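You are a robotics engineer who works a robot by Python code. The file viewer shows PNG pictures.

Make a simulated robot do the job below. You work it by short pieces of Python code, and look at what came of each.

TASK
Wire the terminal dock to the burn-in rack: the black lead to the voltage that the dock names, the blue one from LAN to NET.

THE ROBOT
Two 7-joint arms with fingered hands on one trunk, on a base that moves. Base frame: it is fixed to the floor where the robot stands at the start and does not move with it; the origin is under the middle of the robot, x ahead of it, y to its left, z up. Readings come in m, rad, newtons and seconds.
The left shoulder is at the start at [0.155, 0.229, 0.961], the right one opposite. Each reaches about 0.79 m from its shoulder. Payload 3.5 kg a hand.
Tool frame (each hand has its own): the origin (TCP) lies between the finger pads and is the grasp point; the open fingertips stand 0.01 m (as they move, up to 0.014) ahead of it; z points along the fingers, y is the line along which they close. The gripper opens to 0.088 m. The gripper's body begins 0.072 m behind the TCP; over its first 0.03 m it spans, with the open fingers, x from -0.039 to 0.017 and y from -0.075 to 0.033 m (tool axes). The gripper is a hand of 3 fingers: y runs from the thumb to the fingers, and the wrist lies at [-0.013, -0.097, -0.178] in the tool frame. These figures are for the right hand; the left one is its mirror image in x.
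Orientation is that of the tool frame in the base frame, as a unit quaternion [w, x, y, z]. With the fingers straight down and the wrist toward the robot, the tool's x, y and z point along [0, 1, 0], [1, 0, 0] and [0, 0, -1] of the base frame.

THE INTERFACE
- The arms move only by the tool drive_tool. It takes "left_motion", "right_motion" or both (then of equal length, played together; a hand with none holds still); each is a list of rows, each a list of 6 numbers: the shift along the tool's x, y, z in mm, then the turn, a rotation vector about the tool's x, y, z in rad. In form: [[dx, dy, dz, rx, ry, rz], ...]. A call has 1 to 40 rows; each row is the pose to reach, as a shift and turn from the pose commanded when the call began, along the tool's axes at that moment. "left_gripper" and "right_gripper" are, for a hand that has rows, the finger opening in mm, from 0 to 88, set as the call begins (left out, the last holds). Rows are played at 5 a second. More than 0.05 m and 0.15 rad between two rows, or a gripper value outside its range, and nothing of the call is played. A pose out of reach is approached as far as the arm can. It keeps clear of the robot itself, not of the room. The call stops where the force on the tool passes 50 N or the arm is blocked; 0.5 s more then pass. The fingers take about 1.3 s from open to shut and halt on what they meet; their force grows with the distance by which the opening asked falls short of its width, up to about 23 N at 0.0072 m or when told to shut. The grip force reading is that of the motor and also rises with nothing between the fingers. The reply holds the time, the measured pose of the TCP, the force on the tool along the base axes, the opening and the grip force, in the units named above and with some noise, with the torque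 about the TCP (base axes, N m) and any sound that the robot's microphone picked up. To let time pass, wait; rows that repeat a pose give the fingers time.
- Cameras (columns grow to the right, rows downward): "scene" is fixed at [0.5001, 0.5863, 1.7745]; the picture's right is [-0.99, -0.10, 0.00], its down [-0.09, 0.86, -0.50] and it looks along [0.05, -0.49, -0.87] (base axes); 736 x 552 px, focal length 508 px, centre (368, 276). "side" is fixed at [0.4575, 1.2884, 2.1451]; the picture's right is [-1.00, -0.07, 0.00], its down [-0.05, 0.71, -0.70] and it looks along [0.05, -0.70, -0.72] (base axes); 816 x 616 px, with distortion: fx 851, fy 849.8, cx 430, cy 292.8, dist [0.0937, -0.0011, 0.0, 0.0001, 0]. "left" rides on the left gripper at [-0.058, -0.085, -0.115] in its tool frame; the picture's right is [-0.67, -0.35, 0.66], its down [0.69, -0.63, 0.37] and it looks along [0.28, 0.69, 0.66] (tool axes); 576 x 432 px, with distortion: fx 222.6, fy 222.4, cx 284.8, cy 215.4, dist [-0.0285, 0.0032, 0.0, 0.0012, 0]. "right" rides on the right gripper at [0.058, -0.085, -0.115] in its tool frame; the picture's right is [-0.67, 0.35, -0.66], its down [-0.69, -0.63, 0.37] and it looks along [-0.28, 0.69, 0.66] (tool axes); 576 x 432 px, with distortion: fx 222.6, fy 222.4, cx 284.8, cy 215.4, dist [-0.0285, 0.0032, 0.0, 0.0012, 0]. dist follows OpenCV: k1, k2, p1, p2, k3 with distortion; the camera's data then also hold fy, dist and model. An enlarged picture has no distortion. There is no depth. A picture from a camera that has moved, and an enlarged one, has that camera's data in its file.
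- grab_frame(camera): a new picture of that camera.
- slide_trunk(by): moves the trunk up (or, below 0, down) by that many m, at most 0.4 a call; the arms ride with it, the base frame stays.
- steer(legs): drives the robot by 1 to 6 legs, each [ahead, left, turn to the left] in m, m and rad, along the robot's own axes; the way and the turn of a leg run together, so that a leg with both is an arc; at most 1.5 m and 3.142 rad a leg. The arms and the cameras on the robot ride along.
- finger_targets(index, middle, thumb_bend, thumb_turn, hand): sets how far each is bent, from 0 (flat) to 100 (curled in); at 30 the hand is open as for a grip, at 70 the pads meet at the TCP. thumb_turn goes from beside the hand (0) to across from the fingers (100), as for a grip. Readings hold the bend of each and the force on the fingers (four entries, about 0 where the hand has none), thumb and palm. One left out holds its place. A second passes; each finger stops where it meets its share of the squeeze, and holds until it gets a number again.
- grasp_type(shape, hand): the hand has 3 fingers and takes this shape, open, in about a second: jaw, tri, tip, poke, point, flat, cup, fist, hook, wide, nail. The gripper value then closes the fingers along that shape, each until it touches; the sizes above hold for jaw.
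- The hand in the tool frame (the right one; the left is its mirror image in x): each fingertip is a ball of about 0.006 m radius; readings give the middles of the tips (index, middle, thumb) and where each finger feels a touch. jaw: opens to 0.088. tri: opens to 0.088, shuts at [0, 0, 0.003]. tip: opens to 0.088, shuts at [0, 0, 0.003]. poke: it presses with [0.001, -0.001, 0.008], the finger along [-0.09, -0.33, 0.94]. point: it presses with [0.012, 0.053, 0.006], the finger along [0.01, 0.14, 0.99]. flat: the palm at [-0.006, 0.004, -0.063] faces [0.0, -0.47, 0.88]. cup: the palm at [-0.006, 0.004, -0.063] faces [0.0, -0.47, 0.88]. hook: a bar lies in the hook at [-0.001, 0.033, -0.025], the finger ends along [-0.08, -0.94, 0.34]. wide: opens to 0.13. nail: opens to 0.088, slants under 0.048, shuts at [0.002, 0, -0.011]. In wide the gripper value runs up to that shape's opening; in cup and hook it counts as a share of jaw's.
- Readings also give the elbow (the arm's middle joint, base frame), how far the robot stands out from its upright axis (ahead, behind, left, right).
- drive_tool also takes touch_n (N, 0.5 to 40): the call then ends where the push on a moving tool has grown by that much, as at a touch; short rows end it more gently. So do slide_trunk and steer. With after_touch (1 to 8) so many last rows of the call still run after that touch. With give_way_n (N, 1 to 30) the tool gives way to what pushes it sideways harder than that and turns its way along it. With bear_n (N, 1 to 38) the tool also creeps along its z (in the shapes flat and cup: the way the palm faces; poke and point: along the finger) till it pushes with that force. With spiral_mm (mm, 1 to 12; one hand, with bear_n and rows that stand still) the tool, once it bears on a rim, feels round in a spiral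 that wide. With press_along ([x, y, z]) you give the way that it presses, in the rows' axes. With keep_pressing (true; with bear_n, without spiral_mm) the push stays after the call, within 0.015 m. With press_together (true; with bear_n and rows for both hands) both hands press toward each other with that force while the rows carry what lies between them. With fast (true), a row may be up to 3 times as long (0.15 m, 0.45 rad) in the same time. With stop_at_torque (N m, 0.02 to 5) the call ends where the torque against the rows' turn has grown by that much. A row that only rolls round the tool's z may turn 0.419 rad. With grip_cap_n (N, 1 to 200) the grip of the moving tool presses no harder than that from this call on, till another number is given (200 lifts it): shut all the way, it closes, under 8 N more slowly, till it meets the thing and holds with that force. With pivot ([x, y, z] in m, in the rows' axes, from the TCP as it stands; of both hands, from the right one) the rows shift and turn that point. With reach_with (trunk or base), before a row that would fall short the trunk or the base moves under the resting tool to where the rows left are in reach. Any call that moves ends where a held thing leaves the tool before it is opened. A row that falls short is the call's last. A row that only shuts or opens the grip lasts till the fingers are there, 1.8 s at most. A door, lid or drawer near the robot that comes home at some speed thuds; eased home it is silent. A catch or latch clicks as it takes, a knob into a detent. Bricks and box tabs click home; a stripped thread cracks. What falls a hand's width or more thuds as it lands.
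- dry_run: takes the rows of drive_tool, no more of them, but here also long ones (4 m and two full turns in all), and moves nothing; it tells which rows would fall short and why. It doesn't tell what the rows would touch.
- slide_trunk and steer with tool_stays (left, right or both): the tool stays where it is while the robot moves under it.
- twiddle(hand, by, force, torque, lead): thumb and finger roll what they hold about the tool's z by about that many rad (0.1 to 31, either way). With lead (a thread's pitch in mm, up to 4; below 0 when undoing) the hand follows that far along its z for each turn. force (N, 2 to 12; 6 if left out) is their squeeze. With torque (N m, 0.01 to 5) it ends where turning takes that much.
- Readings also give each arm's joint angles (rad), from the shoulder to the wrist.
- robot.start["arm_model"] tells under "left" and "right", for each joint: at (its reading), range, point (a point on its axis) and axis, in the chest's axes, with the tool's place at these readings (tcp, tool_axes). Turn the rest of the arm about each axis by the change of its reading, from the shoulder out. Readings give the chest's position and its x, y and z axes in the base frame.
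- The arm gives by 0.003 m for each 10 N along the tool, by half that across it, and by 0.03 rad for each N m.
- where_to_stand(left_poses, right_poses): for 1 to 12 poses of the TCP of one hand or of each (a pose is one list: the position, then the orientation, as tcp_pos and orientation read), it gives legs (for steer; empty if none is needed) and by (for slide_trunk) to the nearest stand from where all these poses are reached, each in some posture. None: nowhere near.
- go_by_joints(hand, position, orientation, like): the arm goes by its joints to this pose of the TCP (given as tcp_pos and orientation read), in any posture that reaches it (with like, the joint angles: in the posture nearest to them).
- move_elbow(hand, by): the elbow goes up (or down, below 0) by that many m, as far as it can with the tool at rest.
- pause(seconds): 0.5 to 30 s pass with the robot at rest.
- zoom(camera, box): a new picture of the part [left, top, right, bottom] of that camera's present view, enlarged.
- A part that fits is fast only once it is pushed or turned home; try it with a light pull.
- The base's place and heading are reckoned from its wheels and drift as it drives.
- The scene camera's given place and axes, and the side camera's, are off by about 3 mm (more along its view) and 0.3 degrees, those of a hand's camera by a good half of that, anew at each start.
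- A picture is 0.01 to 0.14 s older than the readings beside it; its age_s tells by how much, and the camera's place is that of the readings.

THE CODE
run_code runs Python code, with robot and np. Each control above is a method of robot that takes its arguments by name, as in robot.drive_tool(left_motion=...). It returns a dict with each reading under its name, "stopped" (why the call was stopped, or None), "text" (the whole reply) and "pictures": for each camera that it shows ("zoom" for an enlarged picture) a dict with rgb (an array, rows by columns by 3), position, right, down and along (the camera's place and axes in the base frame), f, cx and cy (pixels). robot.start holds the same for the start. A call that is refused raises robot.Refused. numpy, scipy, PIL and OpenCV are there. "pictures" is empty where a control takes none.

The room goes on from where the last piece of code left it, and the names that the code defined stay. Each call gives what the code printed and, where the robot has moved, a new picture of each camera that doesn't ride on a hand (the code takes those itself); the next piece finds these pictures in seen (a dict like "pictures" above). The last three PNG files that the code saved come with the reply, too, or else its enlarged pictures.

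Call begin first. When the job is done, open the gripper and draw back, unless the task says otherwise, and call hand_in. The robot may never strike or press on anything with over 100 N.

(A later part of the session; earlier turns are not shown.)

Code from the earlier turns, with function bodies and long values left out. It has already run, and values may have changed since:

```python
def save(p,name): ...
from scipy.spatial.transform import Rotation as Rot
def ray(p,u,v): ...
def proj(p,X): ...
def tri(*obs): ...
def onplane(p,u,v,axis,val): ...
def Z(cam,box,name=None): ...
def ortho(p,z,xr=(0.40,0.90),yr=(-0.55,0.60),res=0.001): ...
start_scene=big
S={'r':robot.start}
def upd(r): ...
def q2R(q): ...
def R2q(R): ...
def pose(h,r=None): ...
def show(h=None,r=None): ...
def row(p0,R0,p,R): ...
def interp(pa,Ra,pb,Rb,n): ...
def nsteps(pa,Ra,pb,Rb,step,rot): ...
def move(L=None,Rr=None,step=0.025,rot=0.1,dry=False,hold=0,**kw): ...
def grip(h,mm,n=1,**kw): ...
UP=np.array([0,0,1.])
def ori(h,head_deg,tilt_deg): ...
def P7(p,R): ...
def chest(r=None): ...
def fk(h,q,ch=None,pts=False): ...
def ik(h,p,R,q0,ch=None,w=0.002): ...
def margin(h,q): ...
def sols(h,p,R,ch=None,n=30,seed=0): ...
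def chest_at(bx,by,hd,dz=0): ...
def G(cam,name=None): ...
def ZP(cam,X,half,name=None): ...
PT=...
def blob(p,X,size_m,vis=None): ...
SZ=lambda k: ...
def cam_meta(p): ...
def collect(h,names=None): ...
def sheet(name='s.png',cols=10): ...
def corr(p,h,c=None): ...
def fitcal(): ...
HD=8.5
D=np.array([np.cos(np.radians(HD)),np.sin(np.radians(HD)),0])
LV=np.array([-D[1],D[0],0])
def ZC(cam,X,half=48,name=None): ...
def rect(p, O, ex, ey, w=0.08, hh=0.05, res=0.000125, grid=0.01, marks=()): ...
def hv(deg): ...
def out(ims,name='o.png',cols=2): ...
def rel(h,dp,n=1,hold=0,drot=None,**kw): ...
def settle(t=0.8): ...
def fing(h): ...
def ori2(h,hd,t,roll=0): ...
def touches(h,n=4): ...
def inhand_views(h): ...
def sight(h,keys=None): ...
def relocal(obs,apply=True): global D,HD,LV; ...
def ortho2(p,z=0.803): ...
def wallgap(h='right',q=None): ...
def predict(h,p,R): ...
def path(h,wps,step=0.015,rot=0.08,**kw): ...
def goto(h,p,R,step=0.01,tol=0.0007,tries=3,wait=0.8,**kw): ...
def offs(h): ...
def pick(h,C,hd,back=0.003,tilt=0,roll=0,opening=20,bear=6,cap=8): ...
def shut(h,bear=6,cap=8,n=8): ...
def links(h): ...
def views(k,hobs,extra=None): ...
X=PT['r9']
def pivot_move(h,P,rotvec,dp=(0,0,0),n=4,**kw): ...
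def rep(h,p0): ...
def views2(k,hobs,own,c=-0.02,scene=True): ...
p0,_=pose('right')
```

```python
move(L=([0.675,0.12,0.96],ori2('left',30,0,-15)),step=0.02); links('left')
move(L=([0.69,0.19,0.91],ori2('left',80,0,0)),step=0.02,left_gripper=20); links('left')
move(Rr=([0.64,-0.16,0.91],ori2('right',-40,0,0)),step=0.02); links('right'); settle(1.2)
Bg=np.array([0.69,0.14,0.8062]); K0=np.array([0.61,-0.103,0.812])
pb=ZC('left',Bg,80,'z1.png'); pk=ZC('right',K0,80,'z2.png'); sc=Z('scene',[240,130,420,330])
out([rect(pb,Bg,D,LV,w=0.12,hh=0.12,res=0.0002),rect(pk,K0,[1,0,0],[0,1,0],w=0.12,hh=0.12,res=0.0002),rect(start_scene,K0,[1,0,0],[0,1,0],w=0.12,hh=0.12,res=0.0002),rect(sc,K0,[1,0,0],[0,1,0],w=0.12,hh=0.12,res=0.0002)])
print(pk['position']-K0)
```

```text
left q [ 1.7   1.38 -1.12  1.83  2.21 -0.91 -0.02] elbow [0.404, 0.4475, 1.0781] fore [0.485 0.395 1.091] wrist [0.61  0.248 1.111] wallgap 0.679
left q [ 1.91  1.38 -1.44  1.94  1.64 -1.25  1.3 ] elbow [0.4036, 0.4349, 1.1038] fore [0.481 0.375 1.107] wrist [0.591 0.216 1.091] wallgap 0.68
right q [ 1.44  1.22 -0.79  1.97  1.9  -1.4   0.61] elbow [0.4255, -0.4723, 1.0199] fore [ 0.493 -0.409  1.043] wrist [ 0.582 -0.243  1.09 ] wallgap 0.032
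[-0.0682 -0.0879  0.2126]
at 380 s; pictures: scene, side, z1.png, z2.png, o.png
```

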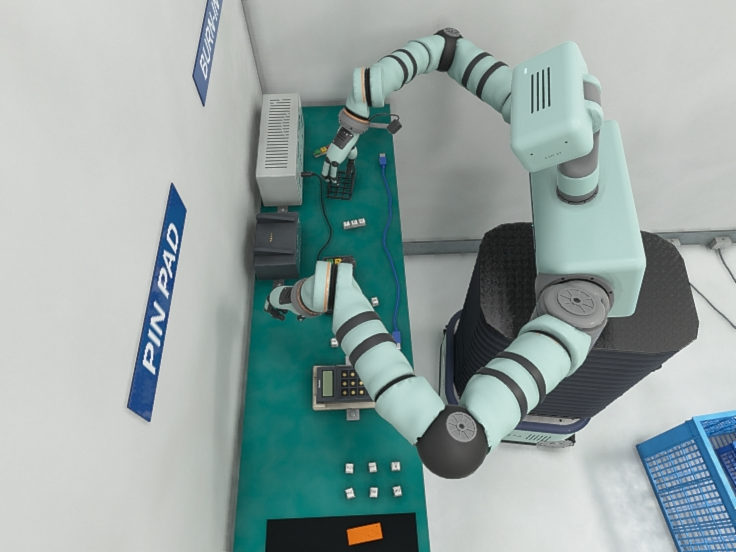

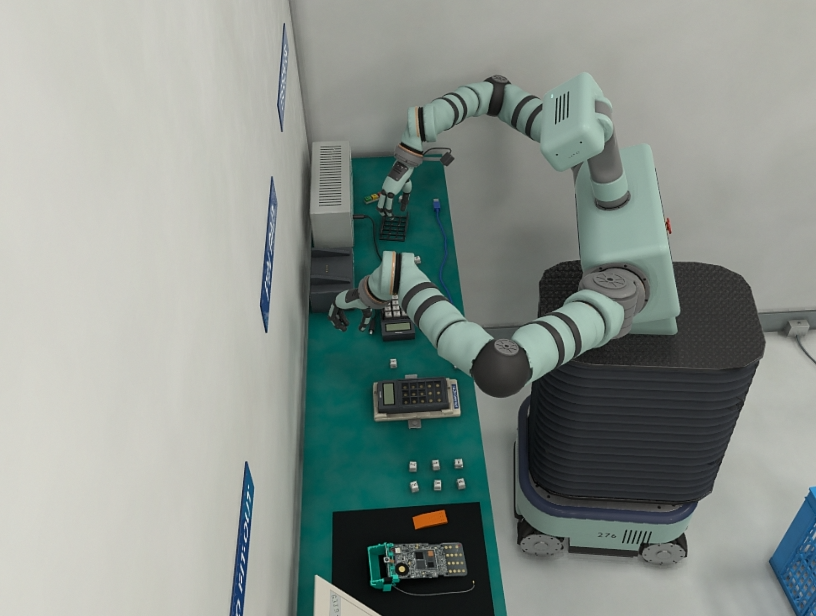

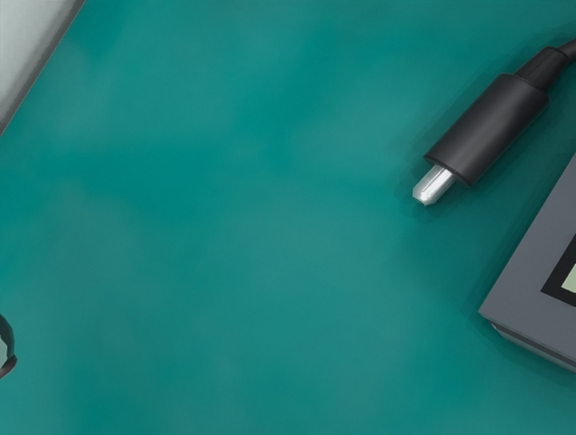

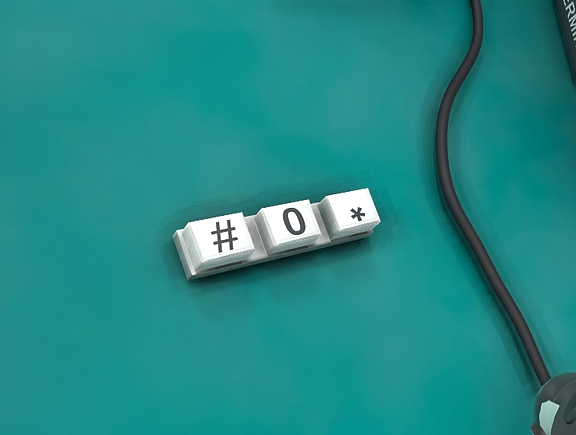

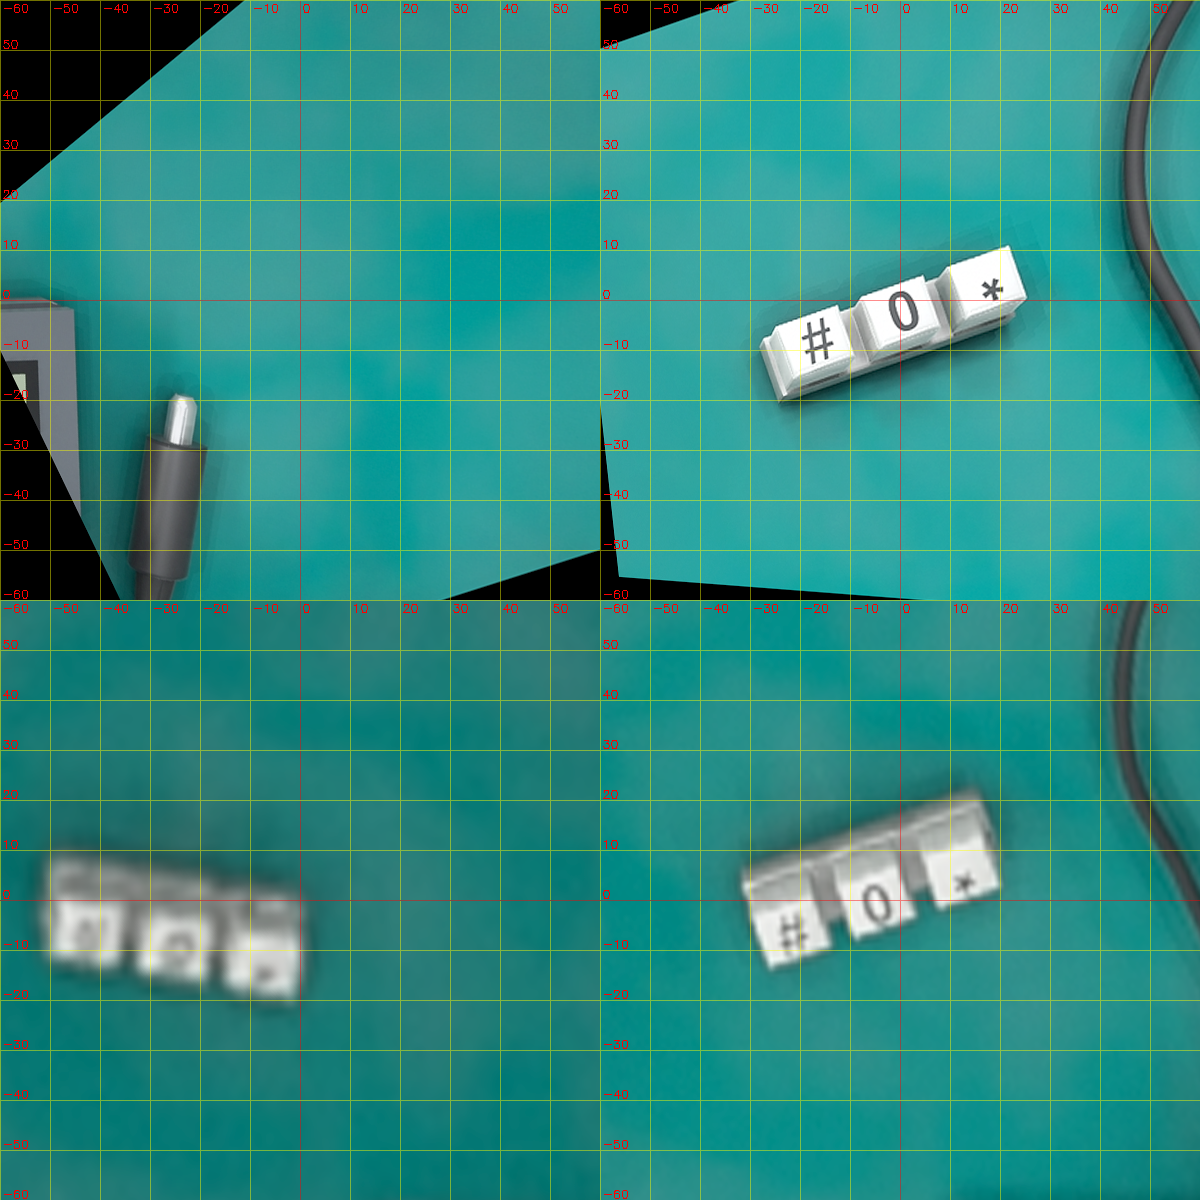

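```python
Kc=np.array([0.6093,-0.1060,0.8062]); Kt=np.array([0.583,-0.1155,0.8062])
for h in('right','left'):
    predict(h,Kc+UP*0.006,ori2(h,19.5,0,0)); predict(h,Kt+UP*0.006,ori2(h,-9,0,0))
```

```text
right q [ 1.29  0.82 -0.74  1.63  2.3  -1.75 -0.41] err 0.0000 margin 0.56 elbow [ 0.465 -0.4    0.926] wallgap 0.099
right q [ 1.22  1.04 -0.79  1.98  1.94 -1.34  0.06] err 0.0000 margin 0.53 elbow [ 0.431 -0.454  0.943] wallgap 0.051
left q [ 1.76  0.64 -1.35  1.68  1.66 -0.99  0.5 ] err 0.0000 margin 0.83 elbow [0.514 0.266 1.017] wallgap 0.434
left q [ 1.63  0.53 -1.14  1.55  2.01 -1.25 -0.12] err 0.0001 margin 0.85 elbow [0.512 0.248 0.973] wallgap 0.421
at 380 s; pictures: none, as the robot has not moved
```

```python
RK=ori2('right',19.5,0,1); g=Kc-hv(19.5)*0.001
move(Rr=([g[0],g[1],0.86],RK),step=0.012,rot=0.08,right_gripper=28); links('right'); settle(0.6)
goto('right',np.array([g[0],g[1],0.83]),RK,step=0.006,tol=0.001,tries=2)
move(Rr=([g[0],g[1],0.8135],RK),step=0.003,touch_n=1.5); settle(0.6); show('right'); links('right')
pk=ZC('right',Kc,60,'z1.png')
grip('right',0,5,grip_cap_n=4); fing('right'); offs('right'); show('right')
pk=ZC('right',Kc,60,'z2.png')
```

```text
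right q [ 1.44  0.9  -0.8   1.66  2.43 -1.75 -0.34] elbow [0.4724, -0.407, 0.9696] fore [ 0.547 -0.347  0.992] wrist [ 0.649 -0.191  1.045] wallgap 0.092
right p [ 0.609  -0.1072  0.813 ] x [-0.943 -0.333  0.006] y [-0.333  0.943 -0.013] F [0.3, -0.1, -0.2] gap 0.0271 gf 0.1 ff [0.1, 0.0, 0.1, 0.0, 0.1, 0.0]
right q [ 1.34  0.87 -0.8   1.66  2.32 -1.7  -0.41] elbow [0.4652, -0.4064, 0.9391] fore [ 0.541 -0.348  0.954] wrist [ 0.648 -0.192  0.997] wallgap 0.092
  tips [[0.0046, 0.0076, 0.004], [-0.0105, 0.0084, 0.0029], [0.0006, -0.0119, 0.0038]] gap 0.0061 gf 4.0 ff [3.5, 1.3, 0.1, 0.0, 4.8, 0.0] meanF [0.05, 0.11, 0.27]
   [[0.3, -4.5, -0.4], [1.3, -5.2, 0.2], [-0.7, 4.1, -1.3]] gf 4.0 [3.5, 1.3, 0.1, 0.0, 4.8, 0.0]
right p [ 0.609  -0.1072  0.813 ] x [-0.944 -0.331  0.006] y [-0.331  0.943 -0.013] F [0.2, -0.2, -0.3] gap 0.0061 gf 4.0 ff [3.5, 1.3, 0.1, 0.0, 4.8, 0.0]
at 392 s; pictures: scene, side, z1.png, z2.png
```

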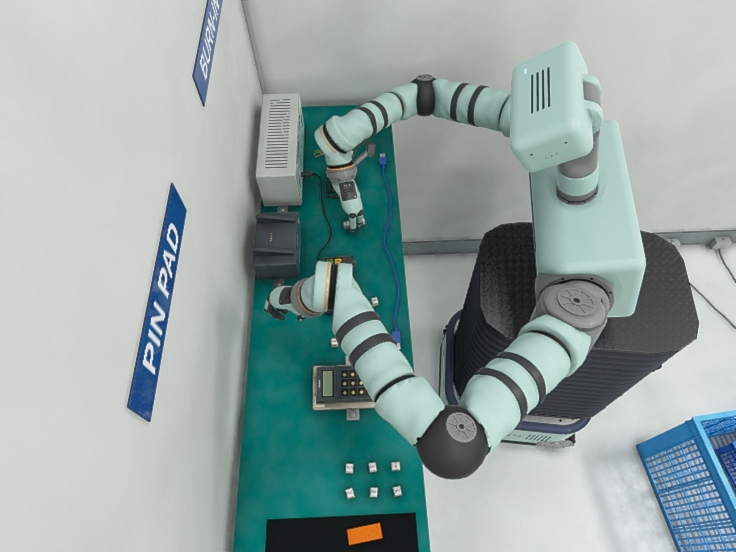

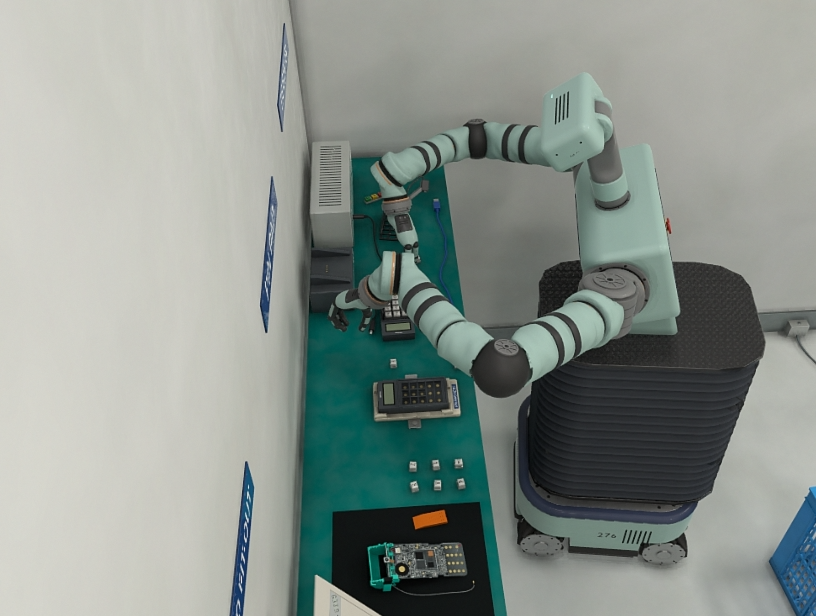

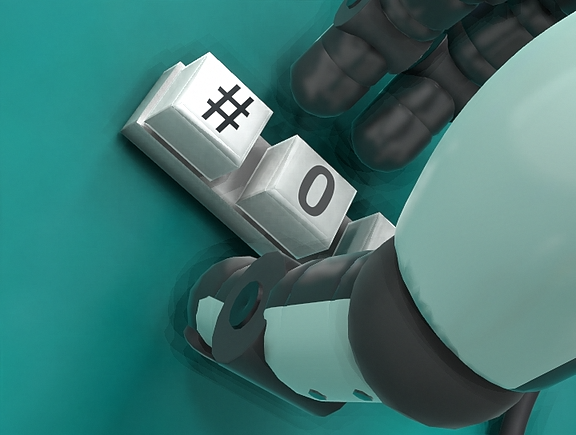

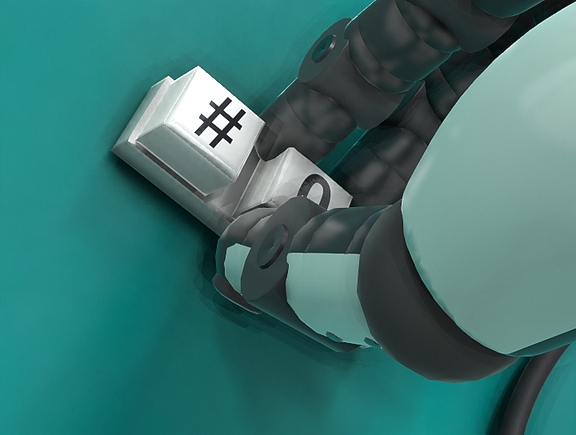

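```python
p,R=pose('right'); Rk2=Rot.from_euler('z',-28.5,degrees=True).as_matrix()@R
tgt=p+(Kt-Kc)
path('right',[(p+UP*0.002,None),(tgt+UP*0.002,Rk2)],step=0.005,rot=0.06); links('right'); offs('right')
rel('right',-UP*0.003,3,touch_n=1.0); show('right')
grip('right',28,5,grip_cap_n=8)
rel('right',UP*0.06,6); settle(1.0); links('right')
sc=Z('scene',[240,130,420,330]); pk=ZC('right',Kt,80)
out([rect(pk,K0,[1,0,0],[0,1,0],w=0.12,hh=0.12,res=0.0002),rect(sc,K0,[1,0,0],[0,1,0],w=0.12,hh=0.12,res=0.0002)])
```

```text
right q [ 1.23  1.04 -0.78  2.    1.96 -1.38  0.09] elbow [0.4311, -0.4523, 0.947] fore [ 0.495 -0.385  0.96 ] wrist [ 0.576 -0.212  0.999] wallgap 0.05
   [[0.6, -4.6, -0.5], [0.5, -4.1, 0.5], [-0.4, 3.7, -0.8]] gf 3.6 [3.5, 1.4, 0.0, 0.0, 4.7, 0.0]
STOPPED: stopped in row 3 (right hand): the force on the tool changed by as much as was asked; the 
right p [ 0.5822 -0.1159  0.8135] x [-0.988  0.152  0.001] y [ 0.152  0.988 -0.016] F [-0.3, -0.4, 1.5] gap 0.006 gf 4.0 ff [3.6, 1.6, 0.0, 0.0, 5.1, 0.0]
STOPPED stopped in row 3 (right hand): the force on the tool changed by as much as was asked; the commanded pose now lies on the row's line, as far along as the tool got
right q [ 1.36  1.09 -0.76  2.    2.1  -1.45  0.15] elbow [0.4412, -0.4551, 0.981] fore [ 0.502 -0.386  1.004] wrist [ 0.576 -0.213  1.055] wallgap 0.048
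at 400 s; pictures: scene, side, o.png
```

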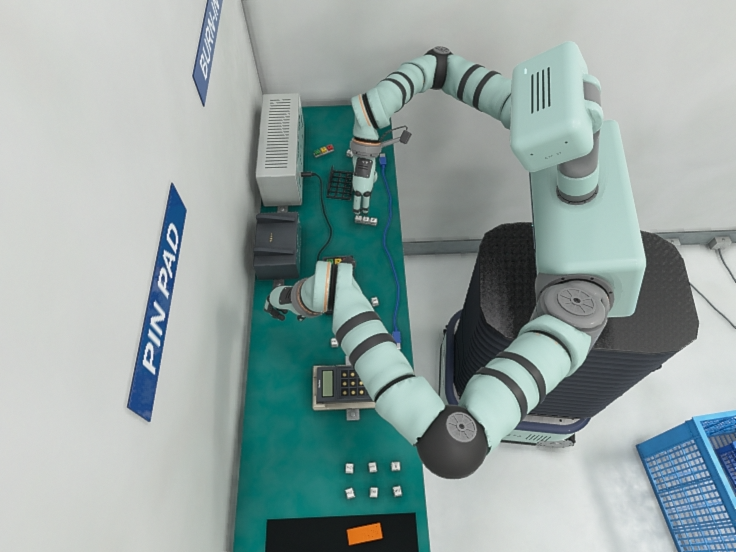

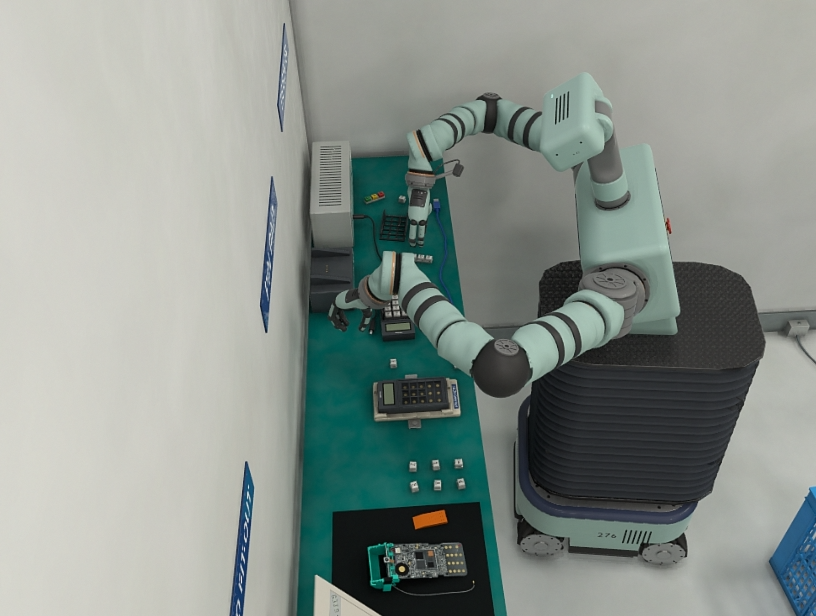

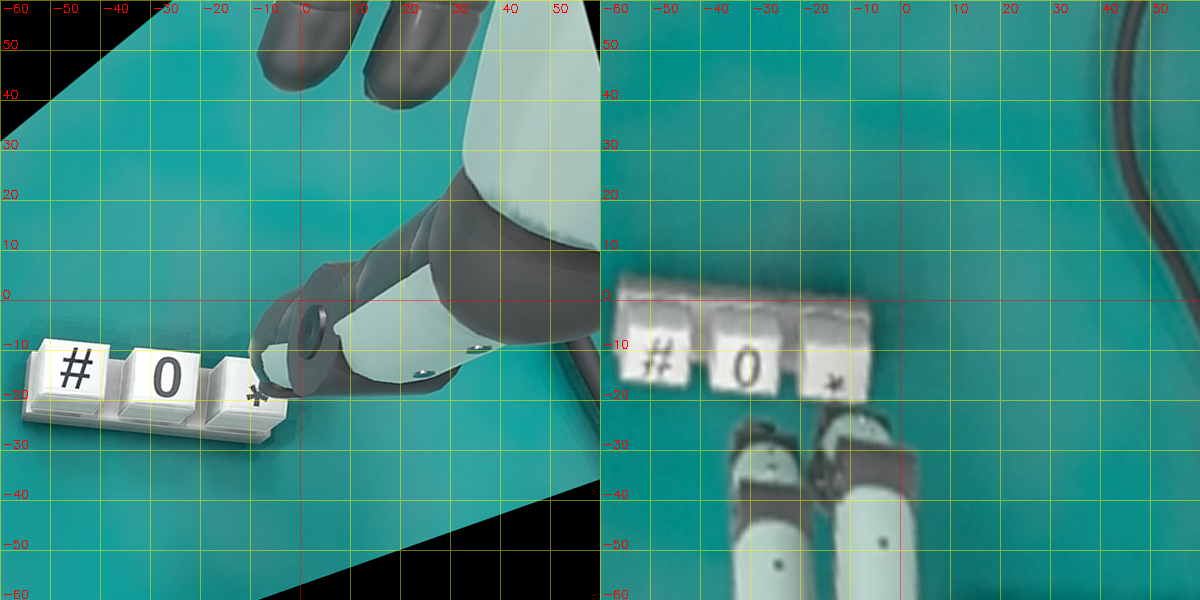

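```python
move(L=([0.62,0.17,0.93],ori2('left',88,0,0)),step=0.02); links('left')
ROr=ori2('right',HD,0,-40); pOr=np.array([0.675,-0.10,0.90])
q=predict('right',pOr,ROr); print(fk('right',q,None,True)[2][3:])
move(Rr=([0.665,-0.10,0.94],ori2('right',5,0,-20)),step=0.02,right_gripper=5); links('right')
q=predict('right',pOr,ROr); print(fk('right',q,None,True)[2][3:])
settle(0.6)
ims=[]
for cam,hf in(('scene',61),('side',68)):
    for k in('r9','d9'):
        a=ZC(cam,PT[k]-D*0.01,hf); ims.append(rect(a,PT[k]-D*0.01,D,LV,w=0.07,hh=0.07,res=0.000125,grid=0.005))
out(ims)
```

```text
left q [ 2.04  1.44 -1.45  2.22  1.7  -1.48  1.72] elbow [0.39, 0.4427, 1.1284] fore [0.448 0.365 1.129] wrist [0.519 0.185 1.111] wallgap 0.664
right q [ 1.18  0.69 -0.35  1.29  2.63 -1.66 -0.64] err 0.0001 margin 0.24 elbow [ 0.458 -0.381  0.888] wallgap 0.119
[[ 0.4581 -0.3809  0.8883]
 [ 0.5509 -0.3618  0.904 ]
 [ 0.7151 -0.2847  0.9739]
 [ 0.7072 -0.2316  0.9615]]
right q [ 1.4   0.88 -0.58  1.48  2.51 -1.58 -0.38] elbow [0.4705, -0.4052, 0.9674] fore [ 0.555 -0.37   0.995] wrist [ 0.686 -0.252  1.076] wallgap 0.09
right q [ 1.2   0.73 -0.42  1.29  2.67 -1.61 -0.69] err 0.0000 margin 0.19 elbow [ 0.459 -0.389  0.897] wallgap 0.111
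[[ 0.4586 -0.3893  0.8972]
 [ 0.5513 -0.3684  0.9109]
 [ 0.7151 -0.2847  0.9738]
 [ 0.7073 -0.2316  0.9615]]
at 404 s; pictures: scene, side, o.png
```

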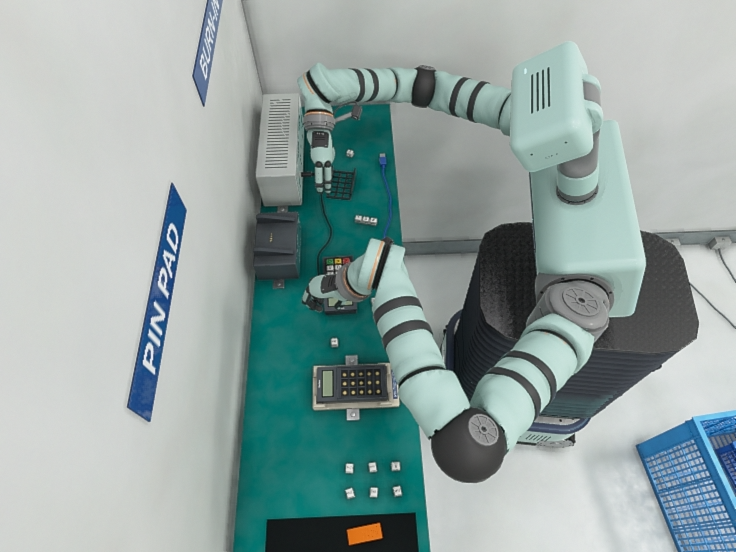

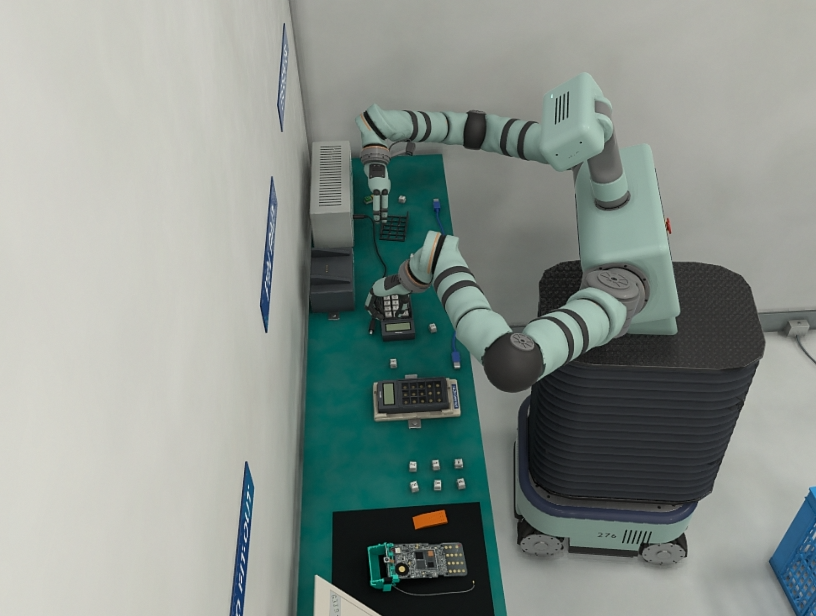

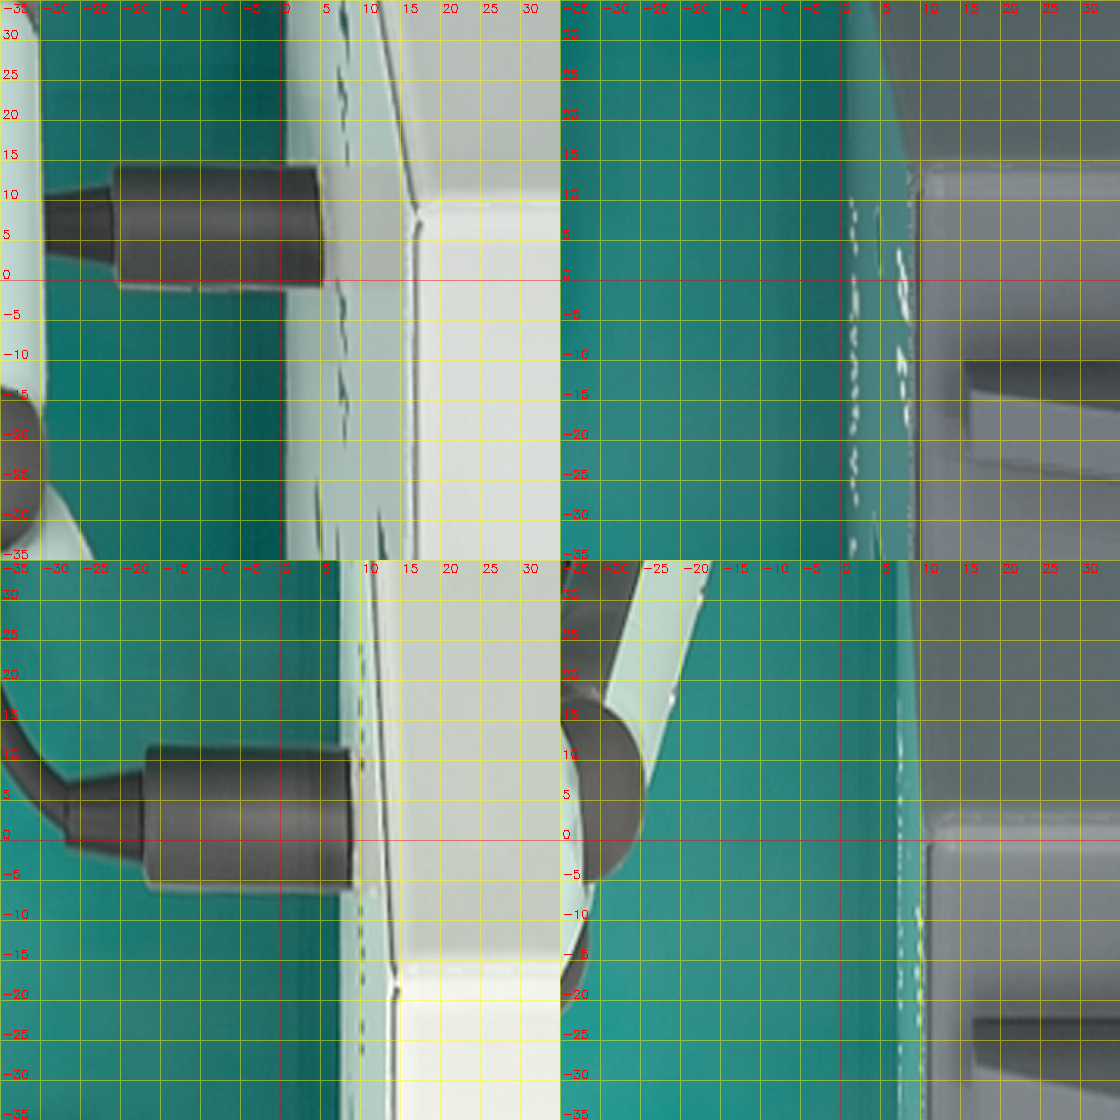

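```python
upd(robot.move_elbow(hand='right',by=0.03))
move(Rr=(pOr,ROr),step=0.012); links('right')
Bc=Bg+D*-0.0265+LV*-0.0415; hB=HD+82.5
RB=ori2('left',hB,0,3)
move(L=([Bc[0]+0.01,Bc[1]+0.02,0.875],RB),step=0.015,left_gripper=3); settle(1.0); links('left')
pb=ZC('left',Bc,60)
out([rect(pb,Bc,hv(hB),hv(hB+90))],cols=1)
```

```text
right q [ 1.2   0.76 -0.44  1.33  2.67 -1.57 -0.69] elbow [0.4555, -0.3961, 0.8989] fore [ 0.549 -0.372  0.915] wrist [ 0.71  -0.284  0.978] wallgap 0.105
left q [ 1.95  1.13 -1.5   1.93  1.61 -1.46  1.78] elbow [0.457, 0.3829, 1.1021] fore [0.518 0.306 1.092] wrist [0.589 0.127 1.061] wallgap 0.599
at 409 s; pictures: scene, side, o.png
```

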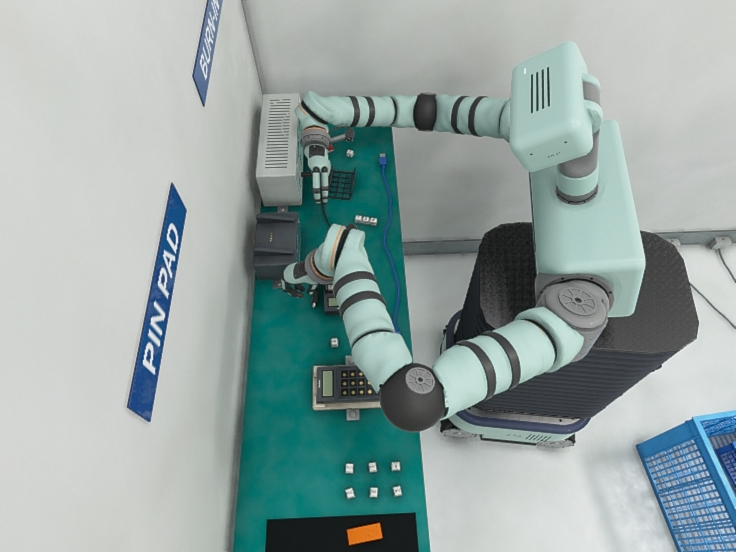

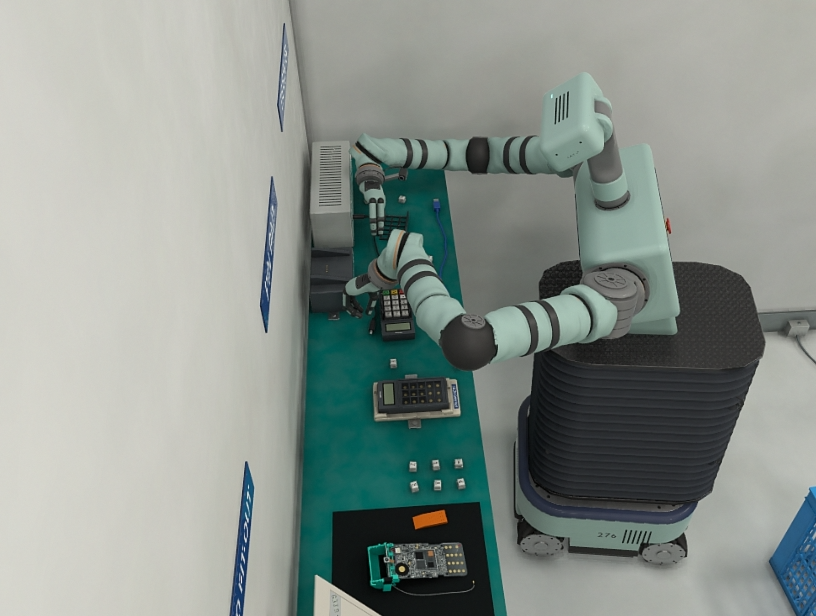

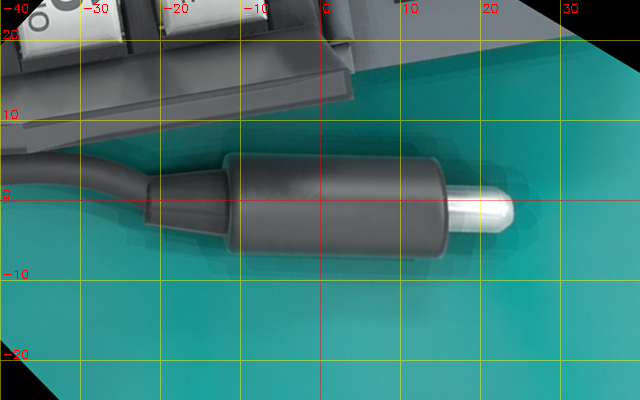

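```python
Bc=Bc+hv(hB)*0.002+hv(hB+90)*-0.0007; hB-=1
RB=ori2('left',hB,0,3); gB=Bc-hv(hB)*0.002-RB[:,1]*0.001
move(L=([gB[0],gB[1],0.845],RB),step=0.01); settle(0.6)
goto('left',np.array([gB[0],gB[1],0.824]),RB,step=0.005,tol=0.001,tries=2,touch_n=2); show('left'); print(gB)
r=upd(robot.drive_tool(left_motion=[[0]*6]*12,bear_n=3)); print(r['stopped']); show('left'); offs('left')
ff=S['r']['left_finger forces']
if ff[4]>0.4 and (ff[0]>0.3 or ff[1]>0.3):
    r=rel('left',D*0.017+LV*0.004,8,bear_n=3); show('left'); offs('left')
c3=ZC('side',Bc+D*0.02,70,'z2.png')
```

```text
left p [0.6706 0.0949 0.8242] x [0.006 1.    0.003] y [ 0.999 -0.006 -0.048] F [0.8, 0.0, 0.9] gap 0.0026 gf 0.1 ff [0.0, 0.0, 0.0, 0.0, 0.0, 0.0]
[0.6695 0.0951 0.8063]
None
left p [0.6702 0.0946 0.817 ] x [0.006 1.    0.003] y [ 0.999 -0.006 -0.048] F [0.9, -0.9, 3.0] gap 0.0046 gf 3.5 ff [1.7, 1.2, 0.0, 0.0, 0.7, 0.1]
   [[0.0, -0.2, 2.7], [2.6, -2.0, 5.5], [0.4, 3.7, 5.5]] gf 3.5 [1.7, 1.2, 0.0, 0.0, 0.7, 0.1]
STOPPED: stopped in row 5 (left hand): the held thing left the tool; the commanded pose is now the 
left p [0.6762 0.0969 0.8178] x [0.006 1.    0.003] y [ 0.999 -0.006 -0.048] F [-0.1, -0.7, 3.0] gap 0.0025 gf 0.0 ff [0.0, 0.0, 0.0, 0.0, 1.9, 0.1]
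STOPPED stopped in row 5 (left hand): the held thing left the tool; the commanded pose is now the measured one
   [None, None, [-0.1, 1.2, 3.9]] gf 0.0 [0.0, 0.0, 0.0, 0.0, 1.9, 0.1]
at 419 s; pictures: scene, side, z2.png
```

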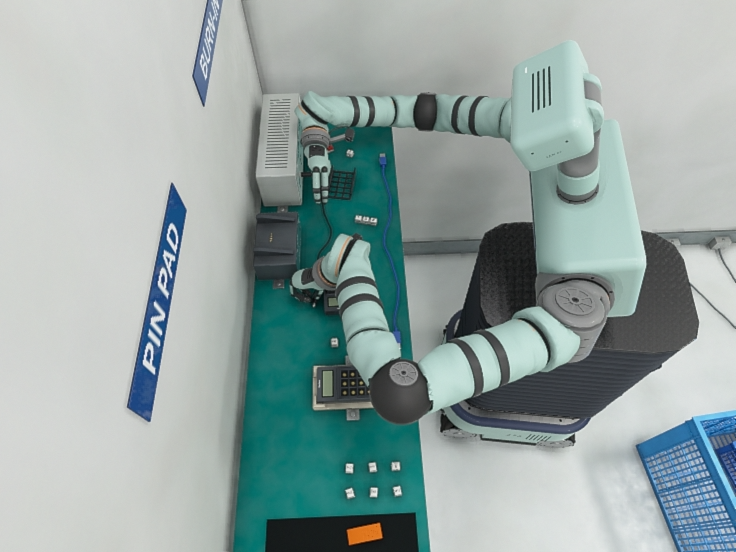

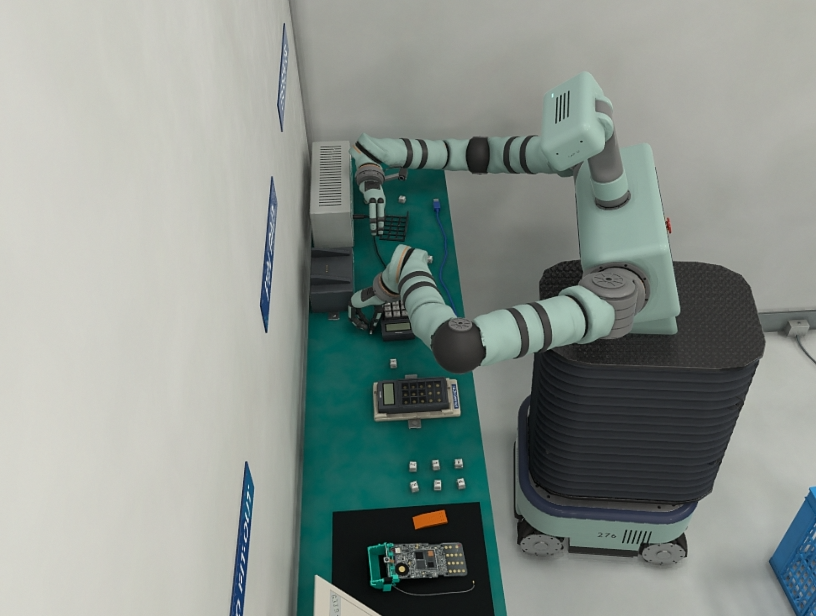

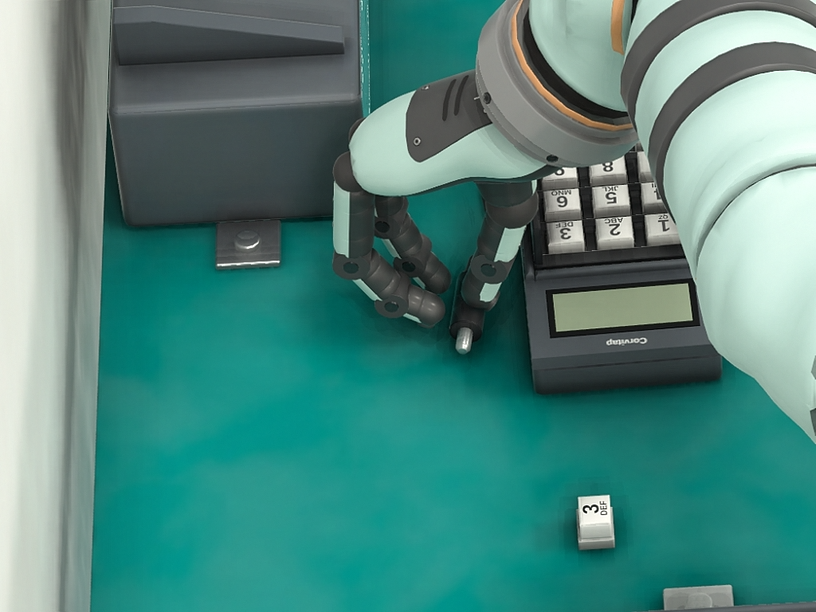

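```python
rel('left',UP*0.012,3); rel('left',UP*0.04+np.array([0.005,0.018,0]),4,left_gripper=13); settle(1.2); show('left'); fing('left')
pb=ZC('left',Bc,60)
out([rect(pb,Bc,hv(hB),hv(hB+90)),rect(pb,Bc+UP*0.018,hv(hB),hv(hB+90),hh=0.05)],cols=2); print((pb['position']-Bc)@np.stack([hv(hB),hv(hB+90),UP],1))
```

```text
left p [0.6803 0.1157 0.8702] x [0.006 1.    0.003] y [ 0.999 -0.006 -0.048] F [-0.4, 0.1, 0.4] gap 0.0104 gf 0.1 ff [0.0, 0.0, 0.1, 0.0, 0.0, 0.0]
  tips [[-0.0049, 0.0121, 0.0027], [0.01, 0.013, 0.0032], [-0.0002, -0.0127, 0.0028]] gap 0.0104 gf 0.1 ff [0.0, 0.0, 0.1, 0.0, 0.0, 0.0] meanF [0.05, 0.06, 0.03]
[-0.0392  0.0668  0.1821]
at 422 s; pictures: scene, side, o.png
```

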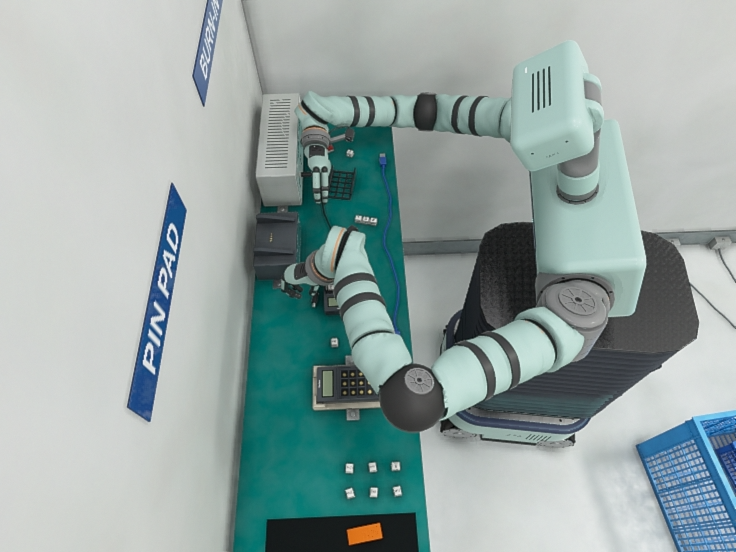

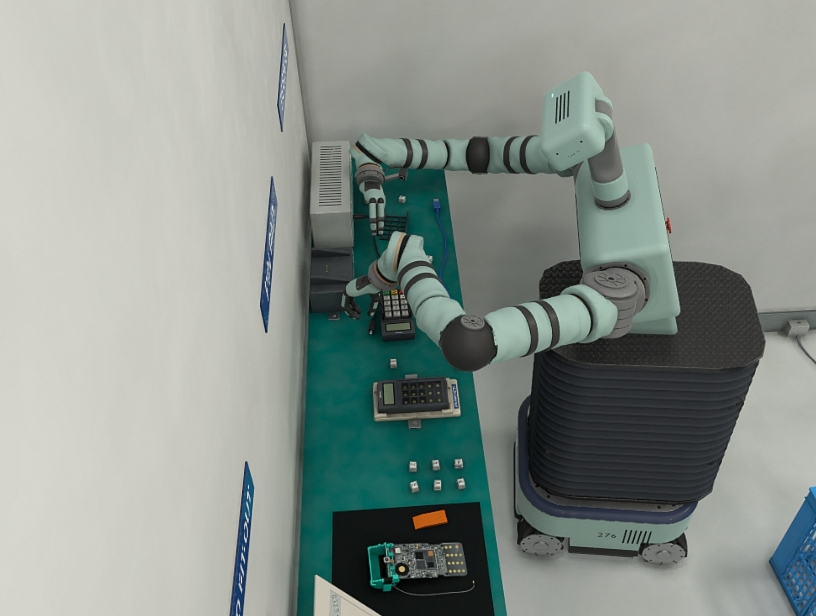

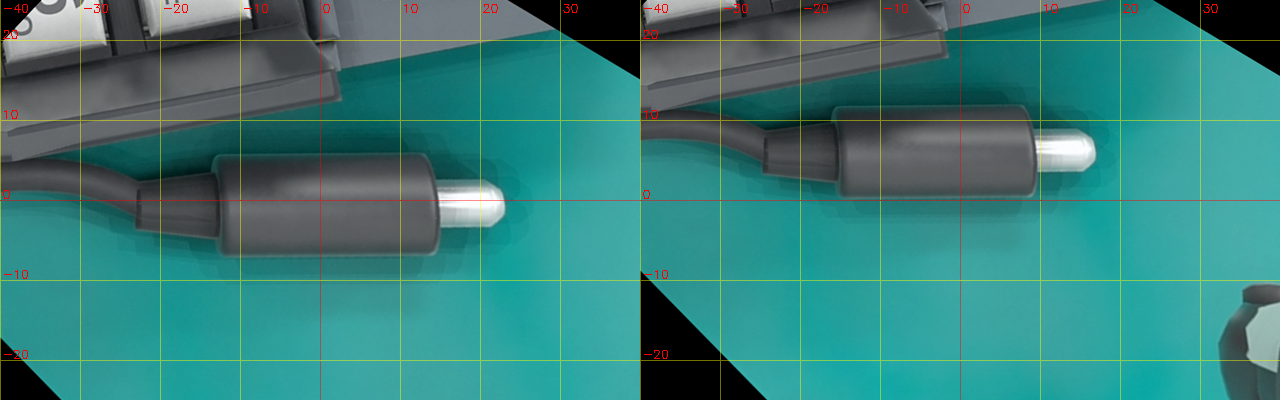

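```python
Bc=Bc+hv(hB)*0.001+hv(hB+90)*-0.0005
RB=ori2('left',hB,0,8); gB=Bc.copy(); gB[:2]+=RB[:2,1]*0.0003
move(L=([gB[0],gB[1],0.84],RB),step=0.01,left_gripper=14); settle(0.6)
goto('left',np.array([gB[0],gB[1],0.826]),RB,step=0.005,tol=0.0008,tries=3,touch_n=2); show('left'); print(gB)
r=rel('left',-UP*0.0135,9,touch_n=1.5); settle(0.5); show('left'); fing('left'); offs('left')
c3=ZC('side',Bc+D*0.02,70,'z1.png')
if pose('left')[0][2]<0.815:
    grip('left',0,4,grip_cap_n=5); offs('left')
    if S['r']['left_finger forces'][4]>2:
        rel('left',D*0.019+LV*0.004+UP*0.001,6); show('left'); offs('left')
c3=ZC('side',Bc+D*0.02,70,'z2.png')
```

```text
left p [0.6712 0.0988 0.8248] x [0.005 1.    0.004] y [ 0.99  -0.004 -0.14 ] F [-0.2, 0.1, 0.9] gap 0.0119 gf 0.0 ff [0.1, 0.0, 0.0, 0.0, 0.0, 0.0]
[0.6713 0.0981 0.8062]
left p [0.6711 0.0984 0.8113] x [0.005 1.    0.004] y [ 0.99  -0.004 -0.14 ] F [0.9, -1.4, 0.2] gap 0.0153 gf 0.0 ff [0.6, 0.0, 0.0, 0.0, 0.9, 0.0]
  tips [[-0.0052, 0.013, 0.0035], [0.01, 0.013, 0.0032], [-0.0001, -0.0129, 0.0016]] gap 0.0153 gf 0.0 ff [0.6, 0.0, 0.0, 0.0, 0.9, 0.0] meanF [1.02, 0.27, 0.58]
   [[-2.8, 1.2, 6.4], None, [-1.2, -11.1, -5.8]] gf 0.0 [0.6, 0.0, 0.0, 0.0, 0.9, 0.0]
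   [[-0.6, -3.9, 1.2], [0.2, -4.4, 2.6], [-0.1, 5.3, 1.2]] gf 4.7 [2.7, 2.1, 0.1, 0.0, 4.8, 0.0]
left p [0.6902 0.1056 0.8126] x [0.005 1.    0.004] y [ 0.99  -0.004 -0.14 ] F [0.9, 0.8, 0.3] gap 0.0064 gf 5.2 ff [2.8, 2.0, 0.0, 0.0, 4.4, 0.0]
   [[-0.1, -4.6, 1.2], [0.5, -5.8, 0.1], [-0.2, 4.2, 1.3]] gf 5.2 [2.8, 2.0, 0.0, 0.0, 4.4, 0.0]
at 435 s; pictures: scene, side, z1.png, z2.png
```

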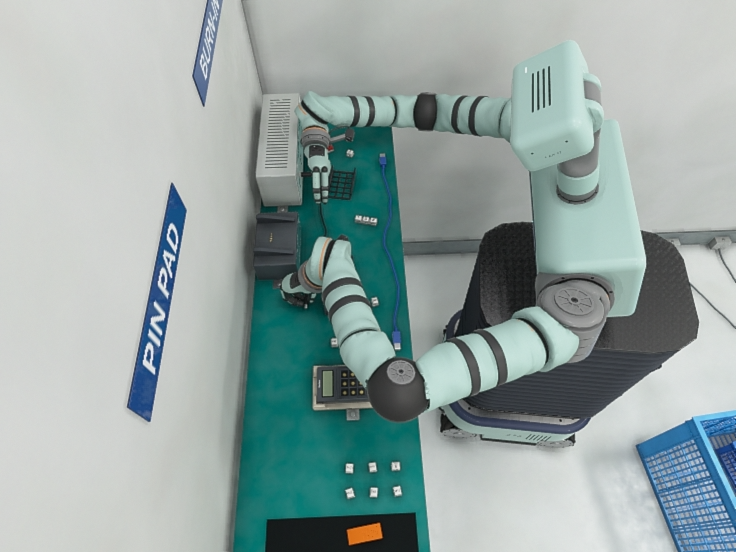

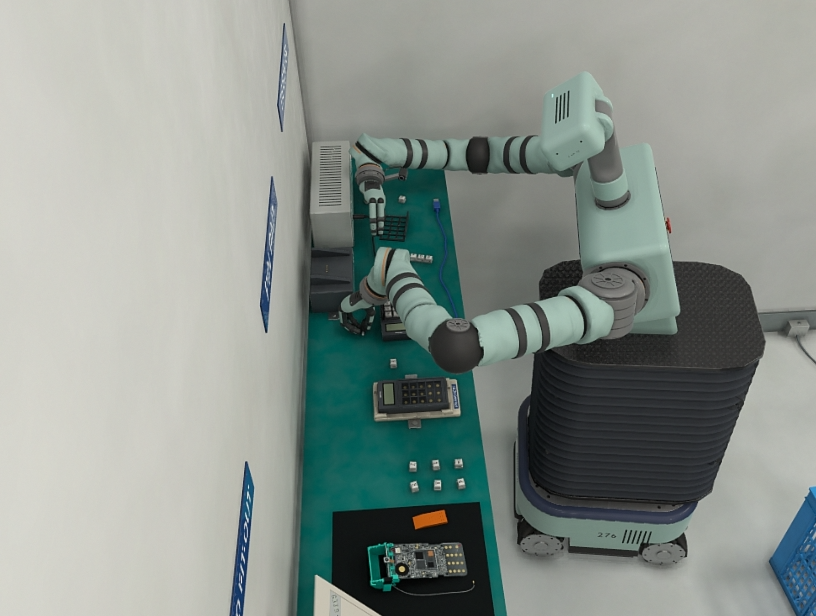

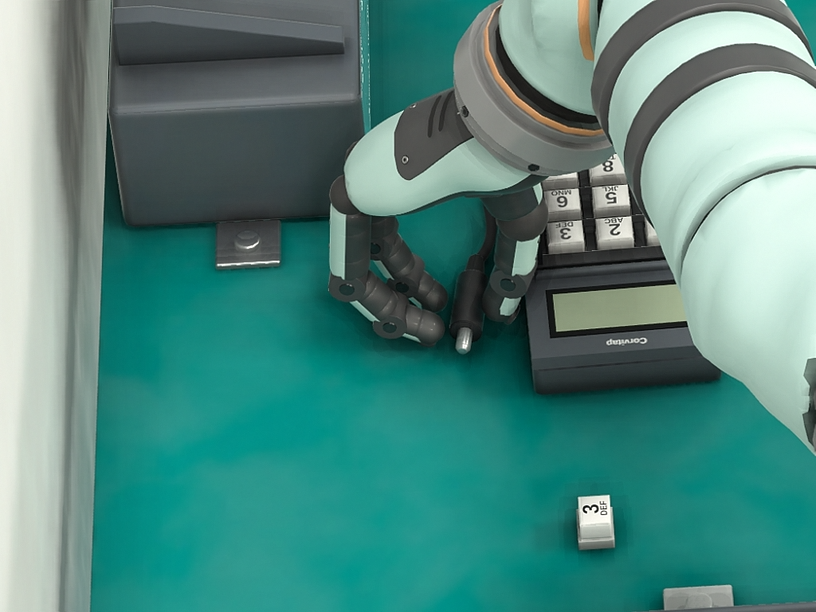

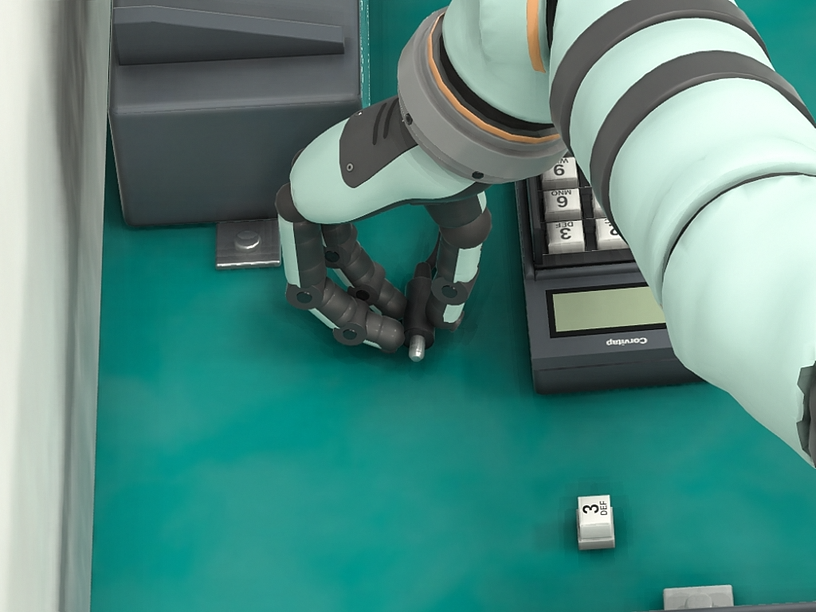

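```python
rel('left',-UP*0.001,1); grip('left',20,4,grip_cap_n=8)
RB=ori2('left',hB,1,2)
rel('left',UP*0.02,3); move(L=([0.693,0.122,0.868],RB),step=0.012); settle(1.2); show('left'); fing('left')
Bg=np.array([0.689,0.104,0.8062])
pb=ZC('left',Bg,60)
out([rect(pb,Bg,hv(hB),hv(hB+90))],cols=1)
q=predict('left',PT['d9']-D*0.03+UP*0.005,ori2('left',HD,1,2))
```

```text
left p [0.6905 0.1228 0.8672] x [0.003 1.    0.013] y [ 0.999 -0.003 -0.038] F [-0.2, 0.9, -0.6] gap 0.0179 gf 0.0 ff [0.1, 0.0, 0.1, 0.1, 0.0, 0.0]
  tips [[-0.0045, 0.0162, 0.0036], [0.0089, 0.0162, 0.0036], [0.0002, -0.0166, 0.0033]] gap 0.0179 gf 0.0 ff [0.1, 0.0, 0.1, 0.1, 0.0, 0.0] meanF [0.05, -0.1, -0.04]
left q [ 1.54  0.78 -0.95  1.45  2.06 -1.42 -0.1 ] err 0.0001 margin 0.81 elbow [0.495 0.324 0.978] wallgap 0.542
at 440 s; pictures: scene, side, o.png
```

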